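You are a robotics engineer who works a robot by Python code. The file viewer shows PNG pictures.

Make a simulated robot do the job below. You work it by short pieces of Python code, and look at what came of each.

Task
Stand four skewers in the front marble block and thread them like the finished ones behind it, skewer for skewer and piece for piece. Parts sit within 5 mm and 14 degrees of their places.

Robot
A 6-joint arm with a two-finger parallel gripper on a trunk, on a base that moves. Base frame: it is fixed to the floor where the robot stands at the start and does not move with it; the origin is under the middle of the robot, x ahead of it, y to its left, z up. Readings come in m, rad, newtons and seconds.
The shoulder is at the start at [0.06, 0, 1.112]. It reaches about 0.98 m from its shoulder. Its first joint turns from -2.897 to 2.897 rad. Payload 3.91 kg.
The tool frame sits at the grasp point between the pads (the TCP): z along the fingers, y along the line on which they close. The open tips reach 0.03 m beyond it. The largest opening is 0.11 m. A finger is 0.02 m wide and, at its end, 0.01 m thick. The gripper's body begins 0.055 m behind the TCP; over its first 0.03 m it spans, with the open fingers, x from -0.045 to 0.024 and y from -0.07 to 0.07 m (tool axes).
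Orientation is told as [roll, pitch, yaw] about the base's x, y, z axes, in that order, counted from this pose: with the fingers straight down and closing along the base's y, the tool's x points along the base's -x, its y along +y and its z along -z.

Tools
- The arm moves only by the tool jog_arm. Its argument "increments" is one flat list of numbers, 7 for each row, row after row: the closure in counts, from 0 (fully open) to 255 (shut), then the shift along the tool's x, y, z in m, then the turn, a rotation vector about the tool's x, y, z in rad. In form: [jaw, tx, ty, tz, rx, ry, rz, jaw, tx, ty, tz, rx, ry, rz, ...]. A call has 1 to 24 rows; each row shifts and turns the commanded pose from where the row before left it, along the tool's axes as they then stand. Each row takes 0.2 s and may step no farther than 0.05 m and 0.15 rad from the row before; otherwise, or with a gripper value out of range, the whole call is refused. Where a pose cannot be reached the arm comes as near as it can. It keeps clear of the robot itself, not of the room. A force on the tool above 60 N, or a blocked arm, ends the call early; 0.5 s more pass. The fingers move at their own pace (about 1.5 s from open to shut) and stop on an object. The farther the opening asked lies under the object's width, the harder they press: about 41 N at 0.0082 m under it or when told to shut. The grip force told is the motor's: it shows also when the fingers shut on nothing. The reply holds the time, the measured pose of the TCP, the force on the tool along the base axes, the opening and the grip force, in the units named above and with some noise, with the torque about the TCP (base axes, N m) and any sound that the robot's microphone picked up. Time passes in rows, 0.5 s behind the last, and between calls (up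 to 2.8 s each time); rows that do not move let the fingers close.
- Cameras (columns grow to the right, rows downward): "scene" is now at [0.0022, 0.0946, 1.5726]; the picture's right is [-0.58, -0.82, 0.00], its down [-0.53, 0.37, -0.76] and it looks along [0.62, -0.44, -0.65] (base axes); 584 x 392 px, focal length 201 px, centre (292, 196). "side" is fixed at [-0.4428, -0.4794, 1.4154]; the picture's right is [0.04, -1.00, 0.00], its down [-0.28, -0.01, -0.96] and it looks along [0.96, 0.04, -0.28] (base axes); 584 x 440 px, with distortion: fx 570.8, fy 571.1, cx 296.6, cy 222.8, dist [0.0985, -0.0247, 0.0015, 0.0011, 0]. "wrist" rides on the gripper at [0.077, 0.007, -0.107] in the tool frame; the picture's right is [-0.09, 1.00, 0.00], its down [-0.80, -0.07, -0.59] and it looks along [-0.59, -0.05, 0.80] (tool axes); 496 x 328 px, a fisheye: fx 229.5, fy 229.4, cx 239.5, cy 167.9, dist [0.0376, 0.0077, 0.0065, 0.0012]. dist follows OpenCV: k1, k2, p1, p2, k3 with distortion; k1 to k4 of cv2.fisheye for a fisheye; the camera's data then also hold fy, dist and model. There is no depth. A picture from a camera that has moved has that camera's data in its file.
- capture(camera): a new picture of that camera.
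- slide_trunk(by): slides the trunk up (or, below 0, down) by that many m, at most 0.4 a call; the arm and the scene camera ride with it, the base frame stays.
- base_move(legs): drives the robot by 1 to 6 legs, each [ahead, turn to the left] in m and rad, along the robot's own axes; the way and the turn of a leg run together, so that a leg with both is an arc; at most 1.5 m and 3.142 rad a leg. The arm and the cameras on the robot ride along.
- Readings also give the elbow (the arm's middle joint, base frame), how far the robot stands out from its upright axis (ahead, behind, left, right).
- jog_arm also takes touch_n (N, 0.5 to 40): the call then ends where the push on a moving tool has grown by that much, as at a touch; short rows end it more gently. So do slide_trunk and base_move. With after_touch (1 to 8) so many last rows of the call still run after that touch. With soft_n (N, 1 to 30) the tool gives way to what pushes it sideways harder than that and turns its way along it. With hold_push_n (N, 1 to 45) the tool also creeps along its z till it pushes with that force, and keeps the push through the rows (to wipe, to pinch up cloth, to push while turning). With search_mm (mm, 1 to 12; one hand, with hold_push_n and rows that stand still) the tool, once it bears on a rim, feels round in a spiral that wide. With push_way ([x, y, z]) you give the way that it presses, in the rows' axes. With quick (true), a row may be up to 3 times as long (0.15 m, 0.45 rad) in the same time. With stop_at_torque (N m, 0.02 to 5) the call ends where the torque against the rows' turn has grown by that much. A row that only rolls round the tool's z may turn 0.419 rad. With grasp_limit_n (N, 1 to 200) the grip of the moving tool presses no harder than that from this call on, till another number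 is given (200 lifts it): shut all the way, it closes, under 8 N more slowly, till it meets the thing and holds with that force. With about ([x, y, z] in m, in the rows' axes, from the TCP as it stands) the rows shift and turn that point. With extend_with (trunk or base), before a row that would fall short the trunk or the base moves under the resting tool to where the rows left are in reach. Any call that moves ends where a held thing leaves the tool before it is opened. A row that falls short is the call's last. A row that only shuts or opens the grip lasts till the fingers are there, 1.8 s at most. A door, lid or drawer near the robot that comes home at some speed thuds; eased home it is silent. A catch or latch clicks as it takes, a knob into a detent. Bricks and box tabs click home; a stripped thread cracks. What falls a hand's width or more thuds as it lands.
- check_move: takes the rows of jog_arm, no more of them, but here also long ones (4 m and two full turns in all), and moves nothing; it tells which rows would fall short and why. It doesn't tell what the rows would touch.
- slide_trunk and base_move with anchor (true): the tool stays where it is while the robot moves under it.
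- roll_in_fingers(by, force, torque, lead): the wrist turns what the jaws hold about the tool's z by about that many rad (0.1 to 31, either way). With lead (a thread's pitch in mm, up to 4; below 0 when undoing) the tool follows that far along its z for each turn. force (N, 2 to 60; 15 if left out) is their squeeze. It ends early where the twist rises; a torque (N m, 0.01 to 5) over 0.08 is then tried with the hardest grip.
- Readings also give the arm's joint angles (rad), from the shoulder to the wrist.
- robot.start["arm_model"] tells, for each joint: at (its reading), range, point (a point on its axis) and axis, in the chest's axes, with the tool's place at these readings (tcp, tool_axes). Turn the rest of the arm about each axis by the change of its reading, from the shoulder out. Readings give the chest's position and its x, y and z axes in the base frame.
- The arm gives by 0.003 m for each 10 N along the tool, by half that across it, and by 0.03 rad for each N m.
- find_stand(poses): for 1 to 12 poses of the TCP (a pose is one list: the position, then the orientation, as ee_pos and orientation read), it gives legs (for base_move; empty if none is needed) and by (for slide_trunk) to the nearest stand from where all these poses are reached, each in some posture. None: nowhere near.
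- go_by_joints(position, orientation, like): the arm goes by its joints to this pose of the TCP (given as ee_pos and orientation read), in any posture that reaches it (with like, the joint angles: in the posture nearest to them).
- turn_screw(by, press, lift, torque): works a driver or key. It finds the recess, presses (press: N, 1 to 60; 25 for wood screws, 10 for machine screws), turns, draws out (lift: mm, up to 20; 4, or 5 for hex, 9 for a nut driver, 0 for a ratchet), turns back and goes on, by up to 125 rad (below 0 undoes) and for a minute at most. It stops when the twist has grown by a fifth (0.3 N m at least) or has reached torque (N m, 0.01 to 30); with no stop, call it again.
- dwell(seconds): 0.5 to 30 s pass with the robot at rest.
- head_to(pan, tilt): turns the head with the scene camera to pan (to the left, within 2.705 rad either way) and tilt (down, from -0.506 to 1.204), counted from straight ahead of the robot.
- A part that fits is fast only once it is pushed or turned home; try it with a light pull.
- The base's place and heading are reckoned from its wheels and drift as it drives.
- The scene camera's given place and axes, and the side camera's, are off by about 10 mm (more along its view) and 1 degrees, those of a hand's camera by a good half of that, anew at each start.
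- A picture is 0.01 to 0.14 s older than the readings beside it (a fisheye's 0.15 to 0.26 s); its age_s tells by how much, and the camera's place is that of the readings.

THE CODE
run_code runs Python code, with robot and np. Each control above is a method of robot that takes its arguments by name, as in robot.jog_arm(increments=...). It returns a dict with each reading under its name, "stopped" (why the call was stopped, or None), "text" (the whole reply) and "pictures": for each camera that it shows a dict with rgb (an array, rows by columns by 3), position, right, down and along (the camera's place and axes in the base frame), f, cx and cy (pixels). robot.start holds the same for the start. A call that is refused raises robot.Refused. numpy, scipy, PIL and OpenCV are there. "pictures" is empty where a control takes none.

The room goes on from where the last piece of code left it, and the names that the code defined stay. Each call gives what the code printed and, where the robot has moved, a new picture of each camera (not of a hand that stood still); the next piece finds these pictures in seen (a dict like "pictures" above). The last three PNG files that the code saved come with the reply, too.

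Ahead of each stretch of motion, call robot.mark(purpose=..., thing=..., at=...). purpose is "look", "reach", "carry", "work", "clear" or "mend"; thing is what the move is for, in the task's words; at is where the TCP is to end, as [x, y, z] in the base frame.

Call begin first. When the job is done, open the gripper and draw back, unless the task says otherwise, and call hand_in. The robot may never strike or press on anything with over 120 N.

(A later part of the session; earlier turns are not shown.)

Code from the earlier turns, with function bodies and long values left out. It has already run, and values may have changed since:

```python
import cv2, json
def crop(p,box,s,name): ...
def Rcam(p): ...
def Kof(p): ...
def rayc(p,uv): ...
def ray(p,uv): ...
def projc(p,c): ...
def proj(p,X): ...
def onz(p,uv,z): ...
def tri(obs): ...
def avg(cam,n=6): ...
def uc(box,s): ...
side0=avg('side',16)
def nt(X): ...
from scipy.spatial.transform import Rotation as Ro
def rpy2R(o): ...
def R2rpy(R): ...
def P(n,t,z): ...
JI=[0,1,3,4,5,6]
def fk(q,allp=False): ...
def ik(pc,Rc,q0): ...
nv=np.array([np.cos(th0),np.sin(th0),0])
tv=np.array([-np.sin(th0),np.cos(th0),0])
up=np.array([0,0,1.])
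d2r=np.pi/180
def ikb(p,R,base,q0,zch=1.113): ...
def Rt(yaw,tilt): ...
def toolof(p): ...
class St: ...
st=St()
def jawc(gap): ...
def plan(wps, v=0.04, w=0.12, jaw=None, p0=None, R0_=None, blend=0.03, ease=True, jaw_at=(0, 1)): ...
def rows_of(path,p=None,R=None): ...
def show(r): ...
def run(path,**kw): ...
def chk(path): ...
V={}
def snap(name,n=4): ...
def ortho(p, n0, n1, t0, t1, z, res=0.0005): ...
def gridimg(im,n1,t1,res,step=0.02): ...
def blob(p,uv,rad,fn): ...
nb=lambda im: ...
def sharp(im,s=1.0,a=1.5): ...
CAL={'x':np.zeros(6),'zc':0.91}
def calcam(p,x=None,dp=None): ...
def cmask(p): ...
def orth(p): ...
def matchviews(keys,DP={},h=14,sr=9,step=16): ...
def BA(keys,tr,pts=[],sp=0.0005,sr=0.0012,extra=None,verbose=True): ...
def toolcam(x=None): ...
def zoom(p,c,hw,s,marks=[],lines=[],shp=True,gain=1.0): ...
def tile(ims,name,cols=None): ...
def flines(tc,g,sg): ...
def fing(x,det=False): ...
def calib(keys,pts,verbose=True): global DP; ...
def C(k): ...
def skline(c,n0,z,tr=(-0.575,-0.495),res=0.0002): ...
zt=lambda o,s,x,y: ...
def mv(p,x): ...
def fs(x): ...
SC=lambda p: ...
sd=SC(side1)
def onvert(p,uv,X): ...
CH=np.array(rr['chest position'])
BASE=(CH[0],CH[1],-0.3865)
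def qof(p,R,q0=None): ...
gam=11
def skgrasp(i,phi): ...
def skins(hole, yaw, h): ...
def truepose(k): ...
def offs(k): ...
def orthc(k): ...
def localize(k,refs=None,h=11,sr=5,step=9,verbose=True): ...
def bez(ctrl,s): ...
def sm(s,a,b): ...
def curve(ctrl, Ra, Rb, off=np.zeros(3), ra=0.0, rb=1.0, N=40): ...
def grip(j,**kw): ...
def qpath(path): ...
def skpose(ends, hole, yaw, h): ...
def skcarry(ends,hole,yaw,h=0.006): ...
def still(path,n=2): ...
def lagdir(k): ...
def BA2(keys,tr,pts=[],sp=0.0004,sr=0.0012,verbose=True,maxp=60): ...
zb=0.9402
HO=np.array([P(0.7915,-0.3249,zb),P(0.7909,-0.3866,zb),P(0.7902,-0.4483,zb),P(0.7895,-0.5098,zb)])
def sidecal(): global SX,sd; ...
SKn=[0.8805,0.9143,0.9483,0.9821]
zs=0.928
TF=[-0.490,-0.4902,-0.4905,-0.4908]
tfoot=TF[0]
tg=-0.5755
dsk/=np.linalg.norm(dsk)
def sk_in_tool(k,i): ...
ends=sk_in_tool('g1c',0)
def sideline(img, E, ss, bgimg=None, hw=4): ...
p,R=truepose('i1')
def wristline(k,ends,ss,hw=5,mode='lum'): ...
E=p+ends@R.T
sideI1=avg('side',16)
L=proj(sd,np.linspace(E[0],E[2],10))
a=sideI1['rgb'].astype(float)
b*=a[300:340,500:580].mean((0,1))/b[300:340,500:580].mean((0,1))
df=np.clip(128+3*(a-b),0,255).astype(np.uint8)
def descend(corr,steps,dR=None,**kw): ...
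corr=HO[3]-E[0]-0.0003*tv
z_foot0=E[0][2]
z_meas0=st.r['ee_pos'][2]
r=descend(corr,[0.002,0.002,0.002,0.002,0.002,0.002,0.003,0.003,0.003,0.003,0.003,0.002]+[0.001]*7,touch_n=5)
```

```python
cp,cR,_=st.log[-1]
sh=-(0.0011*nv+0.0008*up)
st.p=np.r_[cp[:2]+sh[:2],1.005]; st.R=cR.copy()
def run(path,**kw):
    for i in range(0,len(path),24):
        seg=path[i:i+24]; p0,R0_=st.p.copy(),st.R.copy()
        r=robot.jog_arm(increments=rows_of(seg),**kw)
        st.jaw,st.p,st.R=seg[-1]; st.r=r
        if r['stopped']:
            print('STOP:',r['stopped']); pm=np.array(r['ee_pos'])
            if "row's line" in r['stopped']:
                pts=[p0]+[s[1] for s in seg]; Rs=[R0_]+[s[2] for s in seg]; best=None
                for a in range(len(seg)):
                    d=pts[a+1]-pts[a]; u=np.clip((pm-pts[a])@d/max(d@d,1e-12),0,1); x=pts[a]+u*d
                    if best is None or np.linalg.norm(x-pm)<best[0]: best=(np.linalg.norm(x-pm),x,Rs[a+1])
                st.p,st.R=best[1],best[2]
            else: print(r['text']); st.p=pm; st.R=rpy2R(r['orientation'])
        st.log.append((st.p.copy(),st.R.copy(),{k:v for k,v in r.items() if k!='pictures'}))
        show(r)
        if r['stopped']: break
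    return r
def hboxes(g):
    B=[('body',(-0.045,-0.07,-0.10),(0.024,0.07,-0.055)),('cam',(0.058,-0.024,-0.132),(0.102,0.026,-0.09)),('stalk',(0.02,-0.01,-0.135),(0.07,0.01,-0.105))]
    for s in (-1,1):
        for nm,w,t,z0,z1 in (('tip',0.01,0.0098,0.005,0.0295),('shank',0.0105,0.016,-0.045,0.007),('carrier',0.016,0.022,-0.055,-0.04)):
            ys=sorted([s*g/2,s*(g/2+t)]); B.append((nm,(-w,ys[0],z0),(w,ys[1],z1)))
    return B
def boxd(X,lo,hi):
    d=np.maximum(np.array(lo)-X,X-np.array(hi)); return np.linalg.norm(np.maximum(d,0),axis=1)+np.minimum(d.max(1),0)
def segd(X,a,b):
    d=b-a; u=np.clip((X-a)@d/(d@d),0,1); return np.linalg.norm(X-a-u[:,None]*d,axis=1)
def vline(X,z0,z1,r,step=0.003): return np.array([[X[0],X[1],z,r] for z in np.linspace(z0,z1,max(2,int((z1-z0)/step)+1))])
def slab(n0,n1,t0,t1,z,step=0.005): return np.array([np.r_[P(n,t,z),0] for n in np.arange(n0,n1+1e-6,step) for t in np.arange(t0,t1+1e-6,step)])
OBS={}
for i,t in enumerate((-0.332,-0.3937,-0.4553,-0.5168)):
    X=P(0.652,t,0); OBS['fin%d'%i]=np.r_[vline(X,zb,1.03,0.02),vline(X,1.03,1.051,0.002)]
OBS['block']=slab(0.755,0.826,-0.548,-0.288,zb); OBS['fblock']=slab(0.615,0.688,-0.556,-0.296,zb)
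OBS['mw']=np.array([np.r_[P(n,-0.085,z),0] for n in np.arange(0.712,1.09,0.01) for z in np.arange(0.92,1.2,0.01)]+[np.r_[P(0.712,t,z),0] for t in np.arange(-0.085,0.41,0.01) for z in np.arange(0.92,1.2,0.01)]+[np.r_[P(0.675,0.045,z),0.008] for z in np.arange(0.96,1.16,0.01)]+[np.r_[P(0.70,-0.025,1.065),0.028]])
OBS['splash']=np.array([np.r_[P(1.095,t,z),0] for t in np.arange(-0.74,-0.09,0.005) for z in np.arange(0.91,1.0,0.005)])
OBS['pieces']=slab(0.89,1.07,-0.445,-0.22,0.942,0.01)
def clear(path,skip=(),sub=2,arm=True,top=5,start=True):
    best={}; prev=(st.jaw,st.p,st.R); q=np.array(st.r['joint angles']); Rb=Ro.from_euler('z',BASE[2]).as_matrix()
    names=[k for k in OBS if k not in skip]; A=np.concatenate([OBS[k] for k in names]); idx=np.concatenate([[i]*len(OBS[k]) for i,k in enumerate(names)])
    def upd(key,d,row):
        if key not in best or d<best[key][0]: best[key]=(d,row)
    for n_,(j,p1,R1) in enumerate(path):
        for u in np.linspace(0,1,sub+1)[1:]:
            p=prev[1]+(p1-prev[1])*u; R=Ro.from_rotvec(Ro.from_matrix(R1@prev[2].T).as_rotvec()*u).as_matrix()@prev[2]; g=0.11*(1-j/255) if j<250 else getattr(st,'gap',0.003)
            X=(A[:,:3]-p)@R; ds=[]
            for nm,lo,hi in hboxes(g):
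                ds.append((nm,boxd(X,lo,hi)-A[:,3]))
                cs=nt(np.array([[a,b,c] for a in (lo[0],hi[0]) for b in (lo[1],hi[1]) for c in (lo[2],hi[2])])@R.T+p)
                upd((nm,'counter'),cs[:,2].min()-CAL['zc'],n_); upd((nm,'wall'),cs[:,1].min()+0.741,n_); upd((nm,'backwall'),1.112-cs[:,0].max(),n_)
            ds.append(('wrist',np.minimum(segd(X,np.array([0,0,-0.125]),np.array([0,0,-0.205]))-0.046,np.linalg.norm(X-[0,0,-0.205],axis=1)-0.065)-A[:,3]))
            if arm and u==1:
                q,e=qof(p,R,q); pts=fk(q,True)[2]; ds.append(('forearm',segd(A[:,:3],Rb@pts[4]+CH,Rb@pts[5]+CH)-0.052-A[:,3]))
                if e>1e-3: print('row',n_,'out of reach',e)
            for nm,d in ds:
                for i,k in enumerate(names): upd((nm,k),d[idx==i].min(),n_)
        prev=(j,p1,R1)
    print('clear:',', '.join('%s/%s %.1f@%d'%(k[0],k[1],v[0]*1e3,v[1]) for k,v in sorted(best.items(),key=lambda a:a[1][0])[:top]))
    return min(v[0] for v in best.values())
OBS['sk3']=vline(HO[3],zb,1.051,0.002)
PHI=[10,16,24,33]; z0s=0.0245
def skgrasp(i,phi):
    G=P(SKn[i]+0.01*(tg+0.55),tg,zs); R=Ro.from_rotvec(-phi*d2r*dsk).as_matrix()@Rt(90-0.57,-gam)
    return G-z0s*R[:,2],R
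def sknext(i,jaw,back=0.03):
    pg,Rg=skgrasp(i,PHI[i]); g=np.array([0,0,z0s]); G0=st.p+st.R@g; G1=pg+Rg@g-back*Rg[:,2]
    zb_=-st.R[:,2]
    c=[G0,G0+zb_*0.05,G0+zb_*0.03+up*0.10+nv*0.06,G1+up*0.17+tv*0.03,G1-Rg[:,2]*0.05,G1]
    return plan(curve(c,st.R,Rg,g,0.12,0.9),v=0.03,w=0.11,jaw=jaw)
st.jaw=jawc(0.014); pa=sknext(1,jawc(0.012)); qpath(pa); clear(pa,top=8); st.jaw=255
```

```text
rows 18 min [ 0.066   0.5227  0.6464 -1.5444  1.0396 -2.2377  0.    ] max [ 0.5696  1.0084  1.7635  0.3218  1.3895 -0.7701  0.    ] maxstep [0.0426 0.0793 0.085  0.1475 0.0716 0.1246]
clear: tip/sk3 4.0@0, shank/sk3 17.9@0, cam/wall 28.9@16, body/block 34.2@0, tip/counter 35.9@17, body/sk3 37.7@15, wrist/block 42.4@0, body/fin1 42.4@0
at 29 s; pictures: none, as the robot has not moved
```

```python
def skrelease_next(i):
    robot.mark(purpose='clear',thing='skewer',at=list(st.p-0.02*st.R[:,2]))
    grip(jawc(0.014))
    pg,Rg=skgrasp(i,PHI[i]); robot.mark(purpose='reach',thing='skewer',at=list(pg))
    pa=sknext(i,jawc(0.011)); pa=pa+[(pa[-1][0],pg-d*Rg[:,2],Rg) for d in (0.018,0.009,0.003,0,0,0)]
    assert clear(pa)>0.002
    run(pa)
skrelease_next(1)
snap('g2',6); localize('g2'); print(sk_in_tool('g2',1)*1e3)
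c=C('g2'); zoom(V['g2'],(240,140),(70,80),7,lines=[proj(c,[P(n+0.01*(t+0.55),t,zs) for t in np.linspace(tfoot,-0.625,10)]) for n in SKn[1:3]],gain=1.4).save('a.png')
sideS=avg('side',8); zoom(sideS,(440,290),(60,50),9,marks=proj(sd,[HO[3]+up*0.11])).save('b.png')
```

```text
t 29.9 ntz [ 0.7862 -0.4882  1.0054] err mm [-0.5  0.1  0.4] rot [-0.006 -0.002  0.003] F [0.2, 0.2, -0.3] gap 0.0132 0.1 stop None
   q [0.108, 0.635, 0.0, 1.77, -1.574, 1.314, -0.752] chest z 0.9922 []
clear: tip/sk3 4.0@0, tip/counter 7.7@21, shank/sk3 17.9@0, shank/counter 27.2@21, cam/wall 28.9@16
t 34.9 ntz [ 0.9073 -0.58    0.9506] err mm [-0.1  0.1 -0.5] rot [ 0.001  0.001 -0.003] F [0.0, -0.4, -0.9] gap 0.0116 0.0 stop None
   q [0.555, 1.037, 0.0, 0.684, 0.323, 1.306, -2.241] chest z 0.9923 []
g2 n 142 res px 0.10 dp [-0.9 -0.5 -0.9] [-0.1  0.  -0.6] sd [0.06 0.06 0.05] | true-cmd [ 0.3 -0.4 -0.9] [-0.3 -0.4 -1.1]
[[-84.3059   0.1664  39.9098]
 [ -0.5595   0.0883  23.6821]
 [ 48.2354   0.0427  14.227 ]]
at 35 s; pictures: scene, wrist, side, a.png, b.png
```

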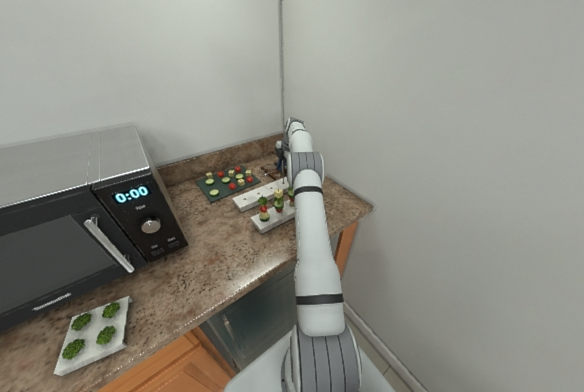

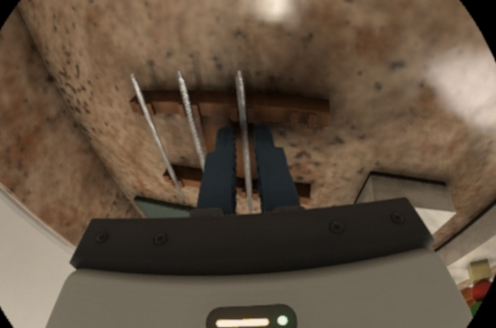

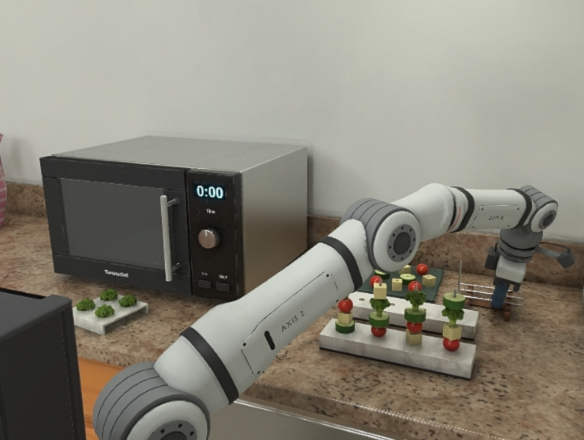

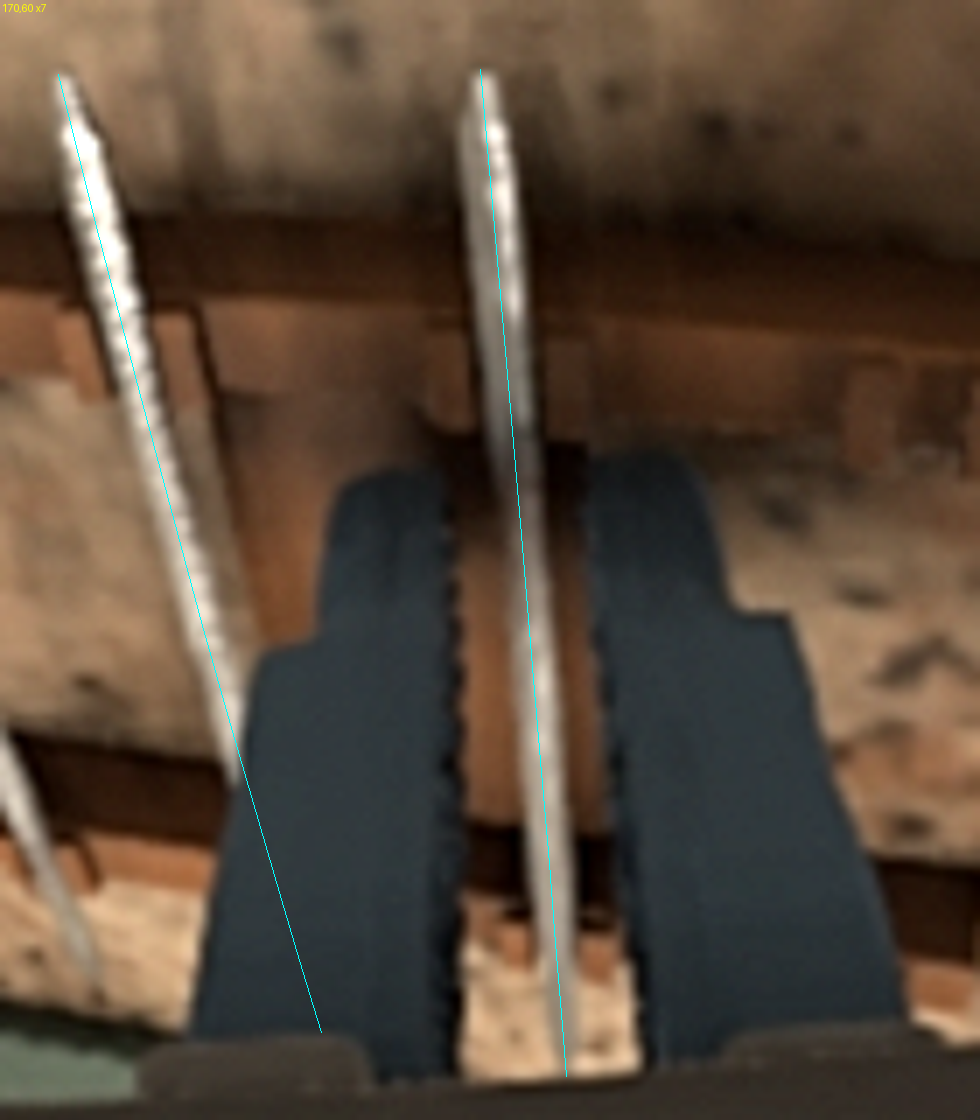

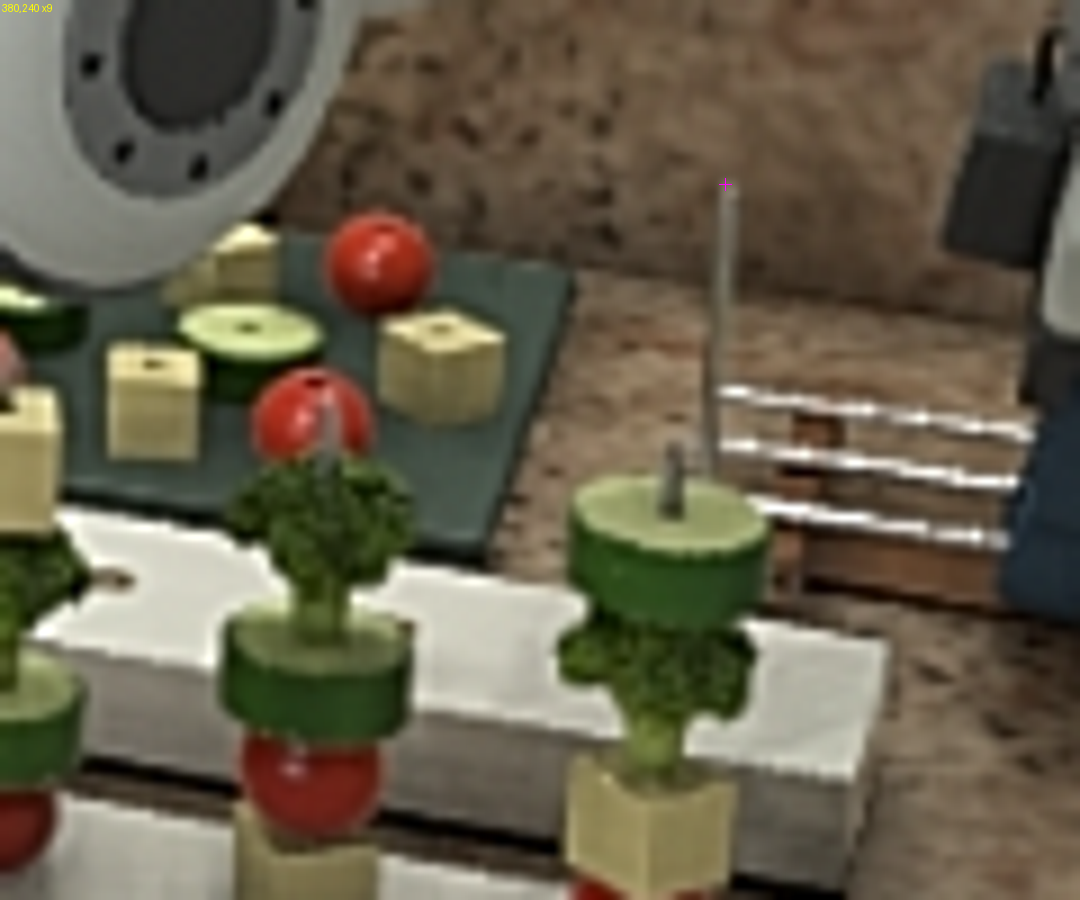

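```python
def skcarry(ends,hole,yaw,h=0.006):
    p1,R1=skpose(ends,hole,yaw,h); g=ends[1]; G0=st.p+st.R@g; G1=p1+R1@g; n0=G0@nv; t1=G1@tv
    c=[G0,G0+up*0.06,P(n0-0.005,(tg+t1)/2-0.02,1.05),P((n0+0.79)/2+0.01,t1+0.0,1.07),G1+up*0.035,G1]
    return plan(curve(c,st.R,R1,g,0.08,0.88),v=0.03,w=0.11)
def heldclear(path,ends):
    A=np.concatenate([OBS[k] for k in OBS]); return [round(float((segd(A[:,:3],p+R@ends[0],p+R@ends[2])-A[:,3]).min()*1e3)) for j,p,R in path]
YAW=[92,95,105,130]
def skgo(i,key):
    global ends,E
    ends=sk_in_tool(key,i); ends[:,1]=-0.0003; hole=HO[3-i]
    st.gap=0.003; j0=st.jaw; st.jaw=255
    pa=still(skcarry(ends,hole,YAW[i],0.008)); c=clear(pa); hc=heldclear(pa,ends); print(hc); qpath(pa); st.jaw=j0
    assert c>0.003 and min(hc[:-4])>8
    grip(255)
    robot.mark(purpose='carry',thing='skewer',at=list(skpose(ends,hole,YAW[i],-0.025)[0]))
    run(pa); k='i%d'%(i+1); snap(k,6); localize(k)
    p,R=truepose(k); E=p+ends@R.T; print(nt(E),nt(hole))
    sI=avg('side',12); L=proj(sd,np.linspace(E[0],E[2],10)); u=L[5]
    a=sI['rgb'].astype(float); b=side0['rgb'].astype(float); b*=a[330:370,500:580].mean((0,1))/b[330:370,500:580].mean((0,1))
    df=np.clip(128+3*(a-b),0,255).astype(np.uint8)
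    tile([zoom(sI,u,(10,42),13,shp=False,gain=1.3),zoom(sI,u,(10,42),13,lines=[L],shp=False,gain=1.3),zoom(df,u,(10,42),13,shp=False),zoom(df,u,(10,42),13,lines=[L],shp=False),zoom(V[k],(245,140),(30,78),7,lines=[proj(toolcam(),np.linspace(ends[0],ends[2],10))]).crop((80,0,340,1092))],'a.png')
skgo(1,'g2')
```

```text
clear: tip/counter 16.2@0, body/sk3 26.2@3, shank/counter 35.6@0, cam/wall 36.2@0, body/fin0 37.2@16
[44, 43, 43, 42, 42, 42, 41, 41, 42, 45, 49, 45, 38, 34, 31, 21, 8, 8, 8]
rows 19 min [-0.0098  0.5193  0.6696 -1.5106  0.9828 -2.231   0.    ] max [ 0.5524  1.0253  1.8027  0.3218  1.361  -0.8015  0.    ] maxstep [0.0458 0.083  0.1031 0.1538 0.077  0.1233]
t 35.7 ntz [ 0.9075 -0.58    0.9504] err mm [ 0.1  0.1 -0.7] rot [-0.001  0.001 -0.003] F [0.0, -0.2, -0.6] gap 0.0026 40.9 stop None
   q [0.555, 1.038, 0.0, 0.682, 0.323, 1.306, -2.241] chest z 0.9923 []
t 39.6 ntz [ 0.7856 -0.4241  1.0384] err mm [-2.3  1.2 -0.2] rot [ 0.001 -0.005  0.006] F [-0.7, -0.1, -0.8] gap 0.0026 41.2 stop None
   q [-0.009, 0.548, 0.0, 1.812, -1.515, 1.354, -0.794] chest z 0.9923 []
i2 n 356 res px 0.07 dp [-1.1 -1.4  1.1] [-0.5 -2.2  2.8] sd [0.14 0.09 0.11] | true-cmd [-1.5  1.6 -0.1] [ 1.4 -7.2  9.2]
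[[ 0.7896 -0.4465  0.9481]
 [ 0.7889 -0.4466  1.0334]
 [ 0.7886 -0.4467  1.0831]] [[ 0.7902 -0.4483  0.9402]]
at 40 s; pictures: scene, wrist, side, a.png
```

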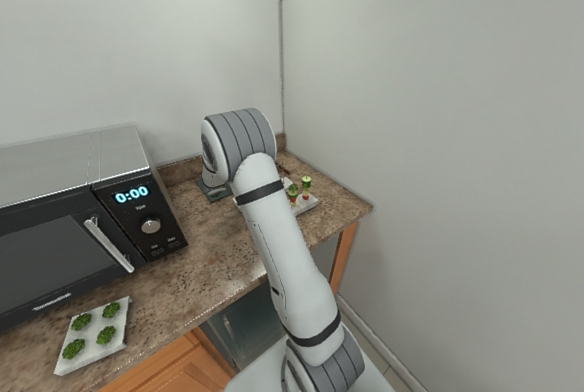

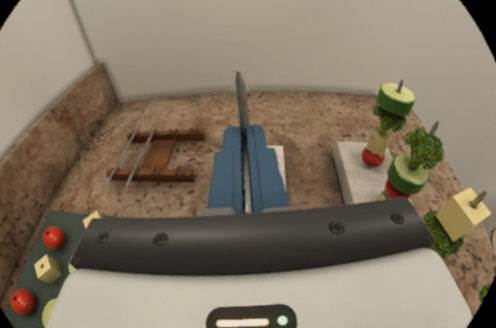

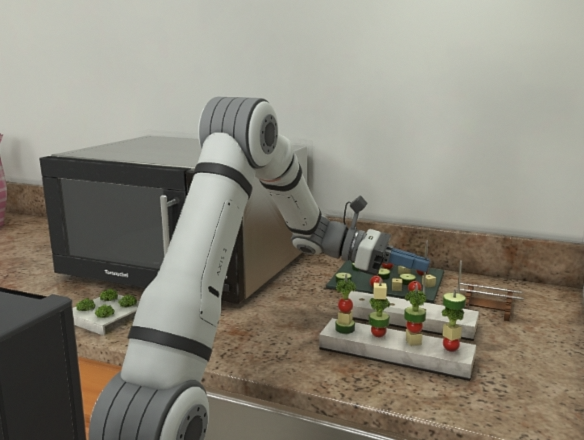

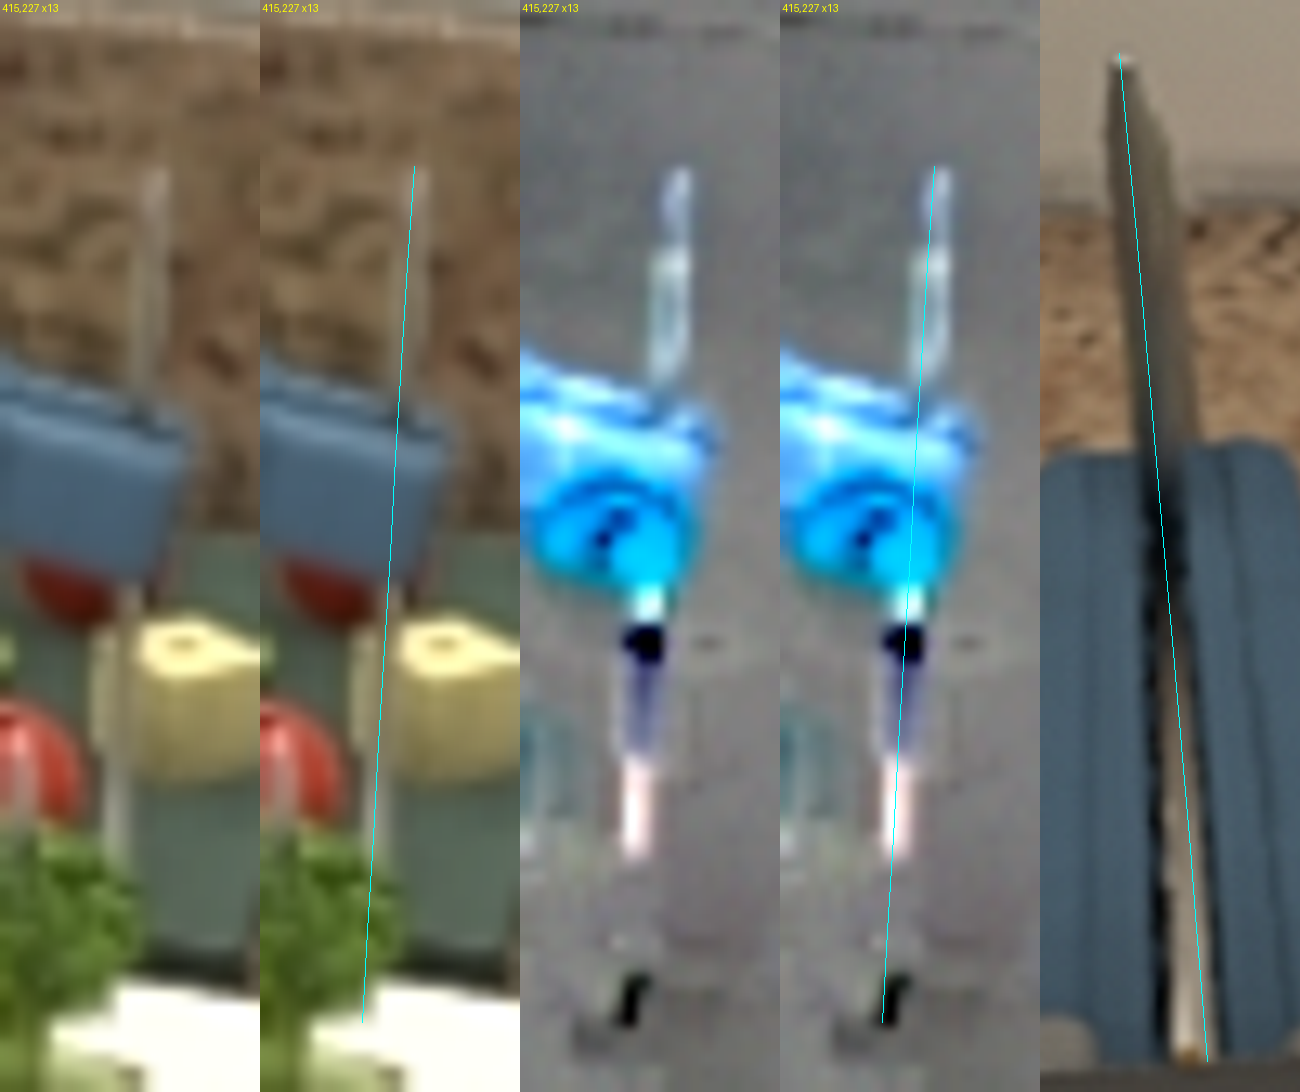

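```python
def skinsert(hole,dt=0.0,dn=0.0):
    corr=hole-E[0]+dt*tv+dn*nv; corr[2]=0; z0=E[0][2]; zm=st.r['ee_pos'][2]; tot=z0-zb
    steps=[tot/4]*4+[0.002,0.002,0.003,0.003,0.003,0.003,0.003,0.002,0.002]+[0.001]*6
    r=descend(corr,steps,touch_n=5); d=zb-(z0+r['ee_pos'][2]-zm); print('depth',d*1e3,r['moment']); return d
d=skinsert(HO[2],dt=0.0003)
```

```text
STOP: stopped in row 11: the force on the tool changed by as much as was asked; the commanded pose now lies on the row's line, as far along as the tool got
t 42.3 ntz [ 0.7881 -0.4277  1.018 ] err mm [-0.4 -1.   0. ] rot [0.007 0.001 0.004] F [-1.8, 1.9, -1.9] gap 0.0026 40.8 stop stopped in row 11: the force on the tool changed by as much as was asked; the commanded pose now lies on the row's line, as far along as the tool got
   q [-0.003, 0.583, 0.0, 1.813, -1.52, 1.346, -0.763] chest z 0.9922 []
depth 12.544730408719285 [0.2, 0.08, -0.03]
at 42 s; pictures: scene, wrist, side
```

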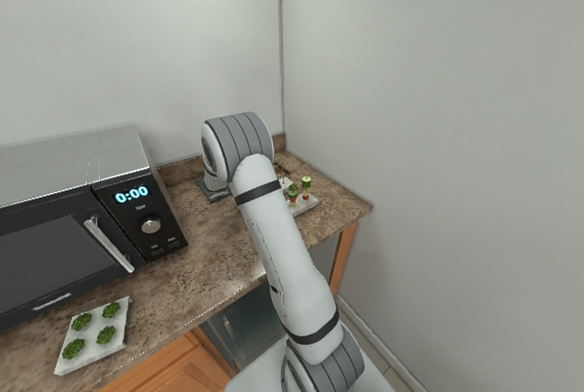

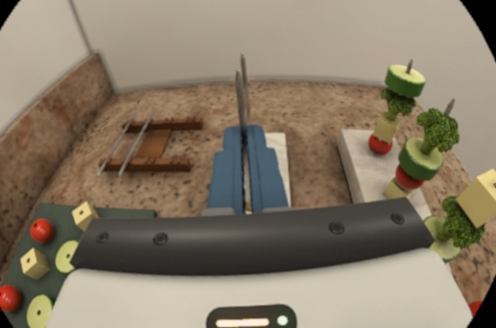

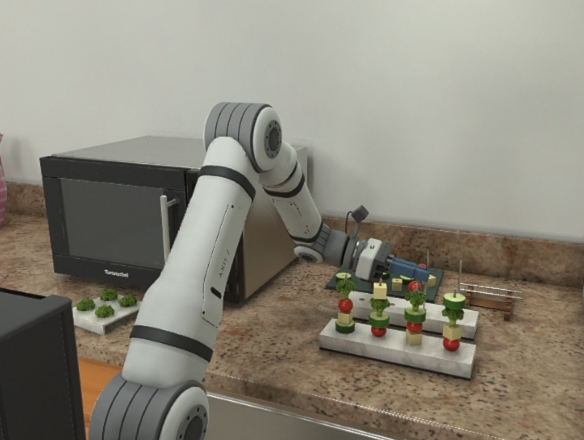

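```python
snap('i2b',6); localize('i2b'); p,R=truepose('i2b'); E=p+ends@R.T; print(nt(E),nt(HO[2]))
Rb=Ro.from_euler('z',BASE[2]).as_matrix()
def jac(q):
    p0,R0_=fk(q); J=[]
    for i in JI:
        q2=np.array(q,float); q2[i]+=1e-5; p1,R1=fk(q2); J.append(np.r_[Rb@(p1-p0),Rb@Ro.from_matrix(R1@R0_.T).as_rotvec()]/1e-5)
    return np.array(J).T
qp=None
for cp,cR,r in st.log:
    q=np.array(r['joint angles']); e=np.r_[np.array(r['ee_pos'])-cp,Ro.from_matrix(rpy2R(r['orientation'])@cR.T).as_rotvec()]
    pf,Rf=fk(q); Rc=np.array(r['chest axes']).T; ef=np.r_[Rb@pf+CH-np.array(r['ee_pos']),Ro.from_matrix(Rb@Rf@rpy2R(r['orientation']).T).as_rotvec()]
    print(r['clock'],'dq err',np.round(np.linalg.solve(jac(q),e)*1e3,1),'moved',None if qp is None else np.round((q-qp)[JI],3),'fk-meas',np.round(ef*1e3,1)); qp=q
```

```text
i2b n 389 res px 0.07 dp [ 0.2  0.6 -0.1] [-0.1 -2.3  1.8] sd [0.11 0.07 0.1 ] | true-cmd [-0.3  1.  -0.3] [ 8.6 -1.3  6.3]
[[ 0.7908 -0.448   0.9272]
 [ 0.7907 -0.4487  1.0125]
 [ 0.7907 -0.4492  1.0622]] [[ 0.7902 -0.4483  0.9402]]
11.8 dq err [ 1.9  2.2 -2.7  1.1  2.8 -0.9] moved None fk-meas [  -0.2   -1.2 -118.7    0.5   -1.    -2.2]
16.1 dq err [ 0.5  3.3 -6.7  3.6  7.8 -2.7] moved [ 0.094  0.318 -0.079 -0.436 -0.485 -0.384] fk-meas [-0.3 -1.5  2.2  0.2  0.6  0.2]
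18.9 dq err [-0.9 -1.   2.   1.4 -2.6 -1.1] moved [ 0.461  0.281 -0.581  1.104  0.25  -0.826] fk-meas [-0.9 -1.4  0.6  0.8  2.4 -0.1]
20.1 dq err [  0.1 -11.   25.4   1.4 -15.9  -5.7] moved [-0.013  0.004  0.096  0.004 -0.1   -0.012] fk-meas [-0.4 -2.2  1.   2.1  2.2 -1.5]
20.7 dq err [  0.1 -10.   24.1   1.4 -15.7  -5.7] moved [ 0.     0.    -0.002  0.     0.     0.   ] fk-meas [-0.3 -2.4  2.1  0.4  1.1 -1.5]
24.6 dq err [ 2.   0.3  4.2 -4.  -1.8  3. ] moved [-0.462 -0.407  0.98  -1.808 -0.04   1.391] fk-meas [ 0.6  0.3  1.4 -0.1  0.   0.4]
29.4 dq err [-0.7 -3.   6.7 -7.2  2.4  7.1] moved [ 0.003  0.052  0.024 -0.027  0.     0.084] fk-meas [-0.4 -1.3  1.  -0.8 -0.2 -0.7]
29.9 dq err [-0.3 -0.9  4.6 -7.6  2.2  7.2] moved [ 0.002  0.     0.002 -0.001 -0.002  0.   ] fk-meas [-0.8 -1.9 -0.2  0.9  1.2 -0.7]
34.9 dq err [-0.2 -0.3  1.9 -0.6 -1.4  3.2] moved [ 0.447  0.402 -1.086  1.897 -0.008 -1.489] fk-meas [-0.6 -1.5  1.3 -0.5  0.6  2.6]
35.7 dq err [-0.8 -0.5  2.5 -2.2 -3.2  3.5] moved [ 0.     0.001 -0.002  0.     0.     0.   ] fk-meas [-0.6 -1.7  1.5  0.6 -0.6  2.6]
39.6 dq err [-1.8 -7.2 13.5 -5.1 -4.5 11.2] moved [-0.564 -0.49   1.13  -1.838  0.048  1.447] fk-meas [ 0.1 -1.6  0.6  0.6  0.  -1.8]
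42.3 dq err [ 2.6 -4.6  3.4  0.8 -9.7 -2.6] moved [ 0.006  0.035  0.001 -0.005 -0.008  0.031] fk-meas [-0.6 -0.7  0.9 -0.1 -0.1 -2.2]
at 42 s; pictures: none, as the robot has not moved
```

```python
z0=E[0][2]; zm=st.r['ee_pos'][2]
r=descend(-0.0006*nv+0.0005*tv,[0.002,0.002,0.002,0.002,0.002]+[0.001]*6,touch_n=7); print('depth',(zb-(z0+r['ee_pos'][2]-zm))*1e3,r['moment'])
```

```text
STOP: stopped in row 11: the force on the tool changed by as much as was asked; the commanded pose now lies on the row's line, as far along as the tool got
t 45.3 ntz [ 0.7878 -0.4257  1.0048] err mm [-0.1  0.5  0. ] rot [-0.002 -0.005  0.004] F [-0.1, -0.4, 1.4] gap 0.0026 41.4 stop stopped in row 11: the force on the tool changed by as much as was asked; the commanded pose now lies on the row's line, as far along as the tool got
   q [-0.007, 0.607, 0.0, 1.822, -1.534, 1.353, -0.721] chest z 0.9922 []
depth 26.227672164018777 [-0.06, 0.03, 0.0]
at 45 s; pictures: scene, wrist, side
```

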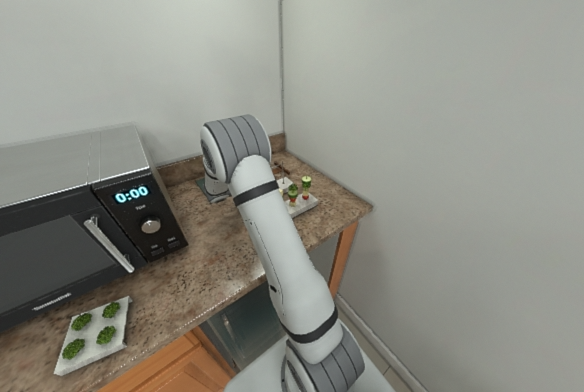

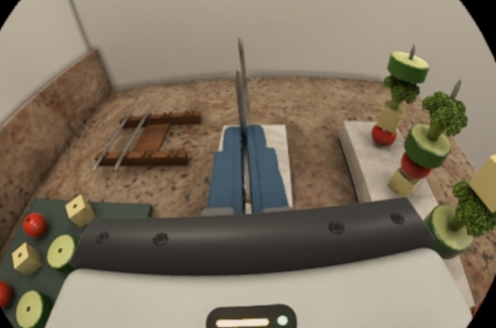

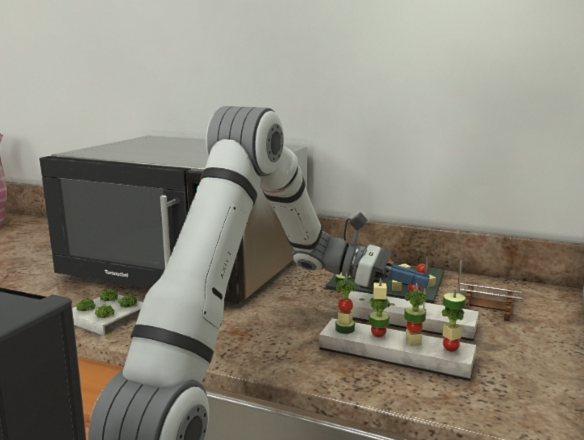

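```python
snap('r2',4)
OBS['sk2']=vline(HO[2],zb,1.051,0.002)
z0s=0.0262; PHI[2]=23
skrelease_next(2)
snap('g3',6); localize('g3'); print(sk_in_tool('g3',2)*1e3)
c=C('g3'); zoom(V['g3'],(240,140),(70,80),6,lines=[proj(c,[P(n+0.01*(t+0.55),t,zs) for t in np.linspace(tfoot,-0.625,10)]) for n in SKn[2:4]],gain=1.4).save('a.png')
```

```text
t 46.0 ntz [ 0.7869 -0.4274  1.004 ] err mm [-1.  -1.2 -0.8] rot [-0.002 -0.005  0.002] F [0.5, -0.9, 0.2] gap 0.0133 0.1 stop None
   q [-0.003, 0.607, 0.0, 1.822, -1.536, 1.351, -0.723] chest z 0.9923 []
clear: tip/sk2 4.0@0, tip/counter 7.8@21, shank/sk2 18.5@0, shank/counter 25.6@21, cam/wall 28.9@16
t 50.9 ntz [ 0.9373 -0.5789  0.9526] err mm [-0.7  1.5  0.9] rot [-0.002 -0.002 -0.002] F [1.3, -1.0, 0.4] gap 0.0119 0.0 stop None
   q [0.55, 1.068, 0.0, 0.641, 0.401, 1.218, -2.278] chest z 0.9923 []
g3 n 104 res px 0.09 dp [-0.4  0.  -0.4] [ 2.   0.3 -1.3] sd [0.11 0.1  0.06] | true-cmd [ 0.3  0.1 -0.5] [-0.1 -1.6 -2.2]
[[-83.4888   0.2848  41.7634]
 [ -0.0315   0.1233  25.621 ]
 [ 49.061    0.0283  16.1255]]
at 51 s; pictures: scene, wrist, side, a.png
```

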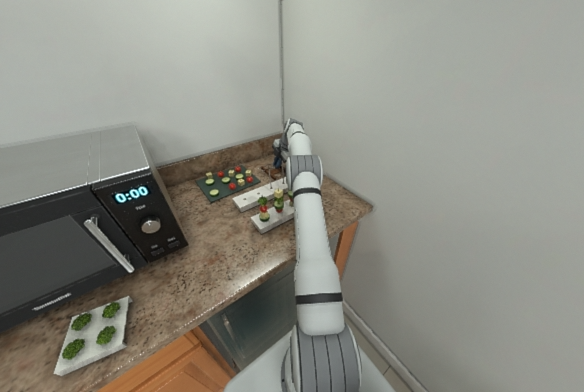

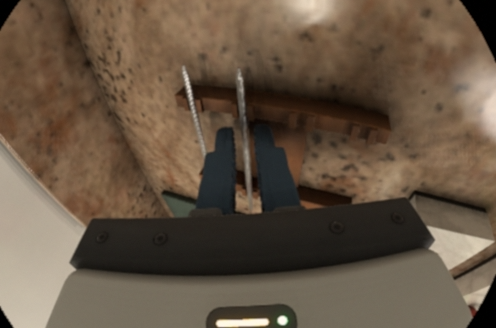

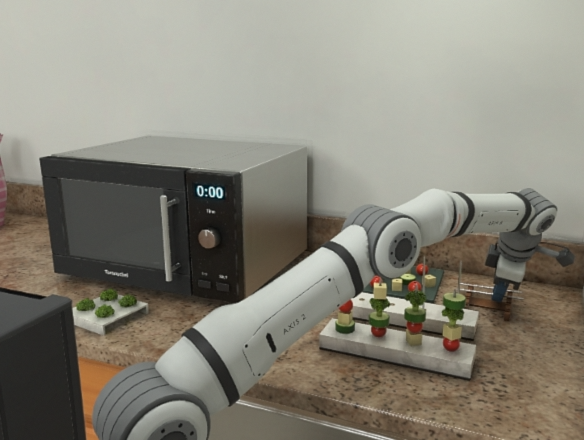

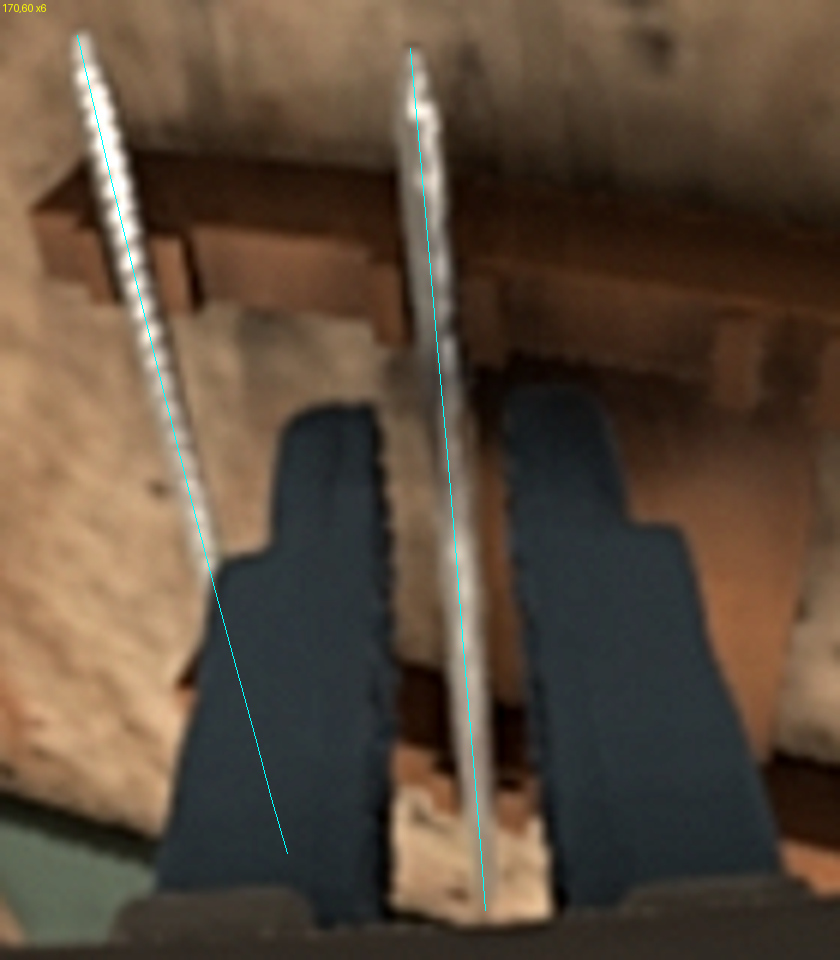

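```python
skgo(2,'g3')
```

```text
clear: tip/counter 16.7@0, wrist/mw 18.0@16, body/fin0 29.7@16, forearm/mw 31.0@16, body/sk2 33.6@6
[44, 39, 37, 37, 40, 41, 41, 41, 40, 39, 41, 46, 43, 35, 30, 21, 8, 8, 8]
rows 19 min [-0.1232  0.4599  0.6229 -1.5687  0.8289 -2.2655  0.    ] max [ 0.5461  1.0594  1.9285  0.3978  1.3158 -0.7434  0.    ] maxstep [0.0532 0.0994 0.1338 0.1802 0.0963 0.147 ]
t 51.5 ntz [ 0.9375 -0.579   0.9524] err mm [-0.4  1.4  0.7] rot [-0.003  0.001 -0.002] F [0.3, -0.1, -0.4] gap 0.0022 41.1 stop None
   q [0.55, 1.07, 0.0, 0.639, 0.401, 1.22, -2.278] chest z 0.9923 []
t 55.5 ntz [ 0.7855 -0.3615  1.0368] err mm [ 1.4  0.9 -1.3] rot [ 0.    -0.006 -0.002] F [0.3, -0.1, -0.7] gap 0.0027 41.3 stop None
   q [-0.12, 0.49, 0.0, 1.925, -1.569, 1.316, -0.737] chest z 0.9923 []
i3 n 197 res px 0.09 dp [-0.4 -0.2  0.6] [ 0.3 -3.7  2.5] sd [0.16 0.12 0.17] | true-cmd [ 0.7  0.2 -0.9] [ 0.9 -8.3  0.1]
[[ 0.7923 -0.3863  0.9473]
 [ 0.7916 -0.3864  1.0323]
 [ 0.7912 -0.3864  1.0823]] [[ 0.7909 -0.3866  0.9402]]
at 55 s; pictures: scene, wrist, side, a.png
```

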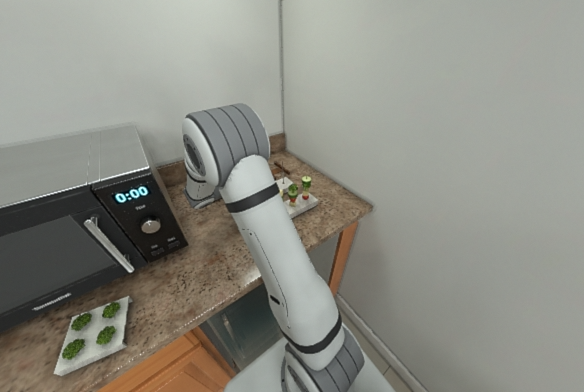

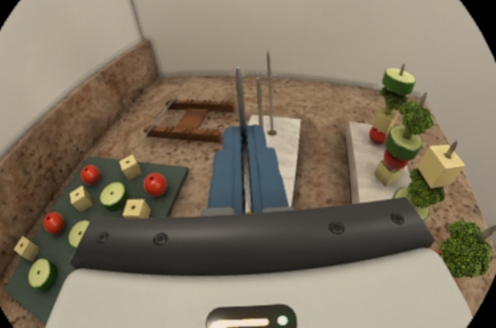

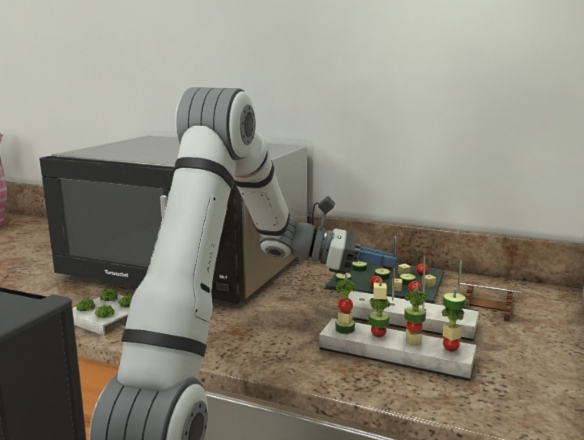

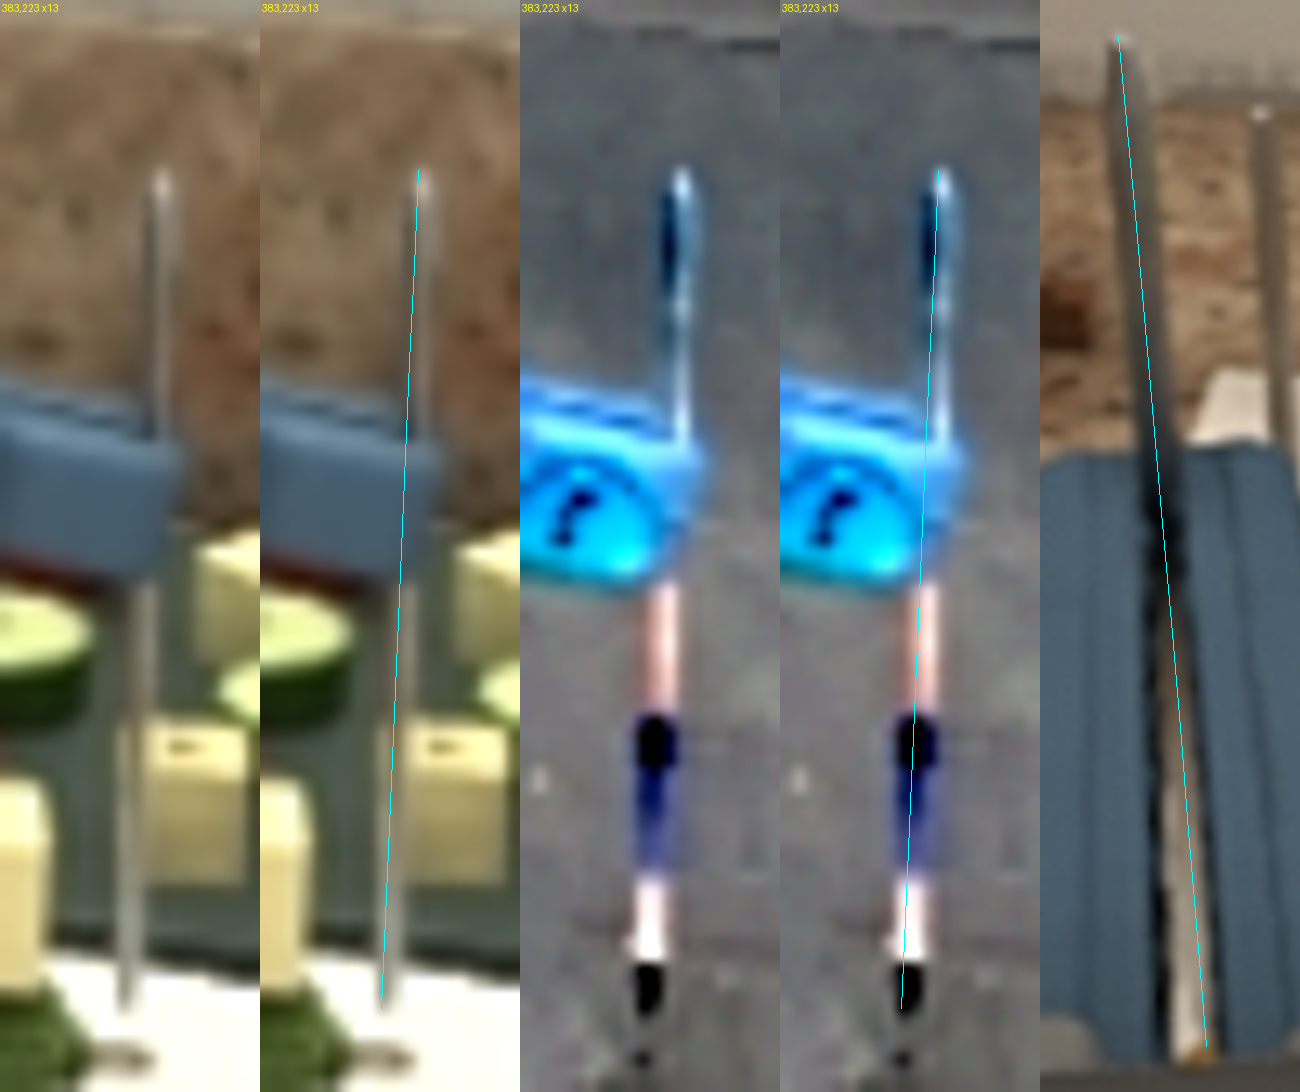

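```python
def skinsert(hole,dt=0.0,dn=0.0):
    corr=hole-E[0]+dt*tv+dn*nv; corr[2]=0; z0=E[0][2]; zm=st.r['ee_pos'][2]; tot=z0-zb
    steps=[tot/4]*4+[0.002,0.002,0.003,0.003,0.003,0.003,0.003,0.002,0.002]+[0.001]*6
    r=descend(corr,steps,touch_n=7); d=zb-(z0+r['ee_pos'][2]-zm); print('depth',d*1e3,r['moment']); return d
d=skinsert(HO[1],dt=0.0006,dn=0.0003)
```

```text
t 59.4 ntz [ 0.7824 -0.3623  1.0037] err mm [-0.5 -0.2  1.7] rot [-0.003 -0.009 -0.004] F [0.8, 0.3, 5.5] gap 0.0027 40.7 stop None
   q [-0.122, 0.546, 0.0, 1.946, -1.59, 1.319, -0.656] chest z 0.9924 []
depth 25.965686502709918 [-0.12, 0.02, 0.0]
at 59 s; pictures: scene, wrist, side
```

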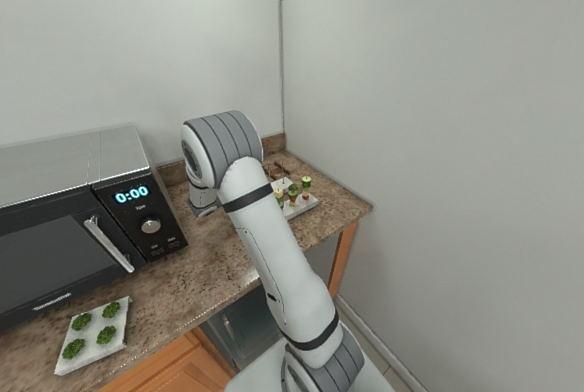

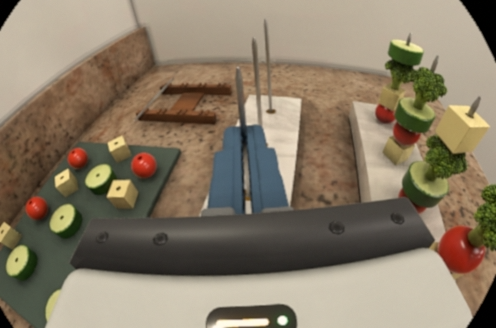

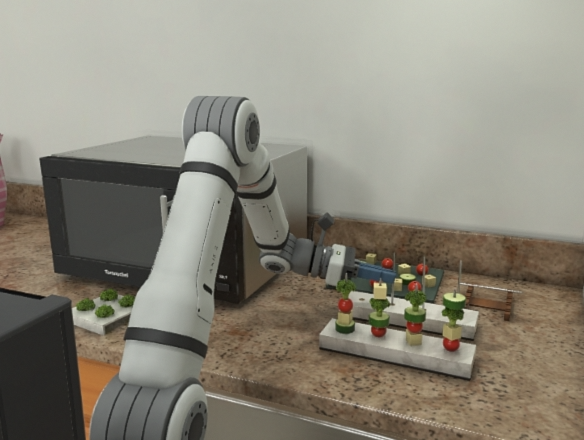

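```python
snap('r3',6)
OBS['sk1']=vline(HO[1],zb,1.051,0.002)
z0s=0.0258; PHI[3]=32
j0=st.jaw; st.jaw=jawc(0.014); qpath(sknext(3,jawc(0.011))); st.jaw=j0
skrelease_next(3)
snap('g4',6); localize('g4'); print(sk_in_tool('g4',3)*1e3)
c=C('g4'); zoom(V['g4'],(240,140),(70,80),6,lines=[proj(c,[P(n+0.01*(t+0.55),t,zs) for t in np.linspace(tfoot,-0.625,10)]) for n in SKn[3:4]],gain=1.4).save('a.png')
```

```text
rows 18 min [-0.1493  0.413   0.714  -1.5657  0.7369 -2.3839  0.    ] max [ 0.5692  1.0222  1.9444  0.527   1.3322 -0.6741  0.    ] maxstep [0.0596 0.0935 0.106  0.2037 0.0981 0.1732]
t 60.6 ntz [ 0.7827 -0.3621  1.0034] err mm [-0.3 -0.   1.4] rot [-0.004 -0.009 -0.003] F [-0.1, 0.7, 1.0] gap 0.0137 0.0 stop None
   q [-0.122, 0.546, 0.0, 1.946, -1.592, 1.323, -0.654] chest z 0.9923 []
clear: tip/sk1 1.4@2, wrist/mw 4.2@1, tip/counter 5.7@21, shank/sk1 10.9@3, forearm/mw 17.2@1
Traceback (most recent call last):
  File "code49", line 6, in <module>
    skrelease_next(3)
    ~~~~~~~~~~~~~~^^^
  File "code41", line 7, in skrelease_next
    assert clear(pa)>0.002
           ^^^^^^^^^^^^^^^
AssertionError
at 61 s; pictures: scene, wrist, side
```

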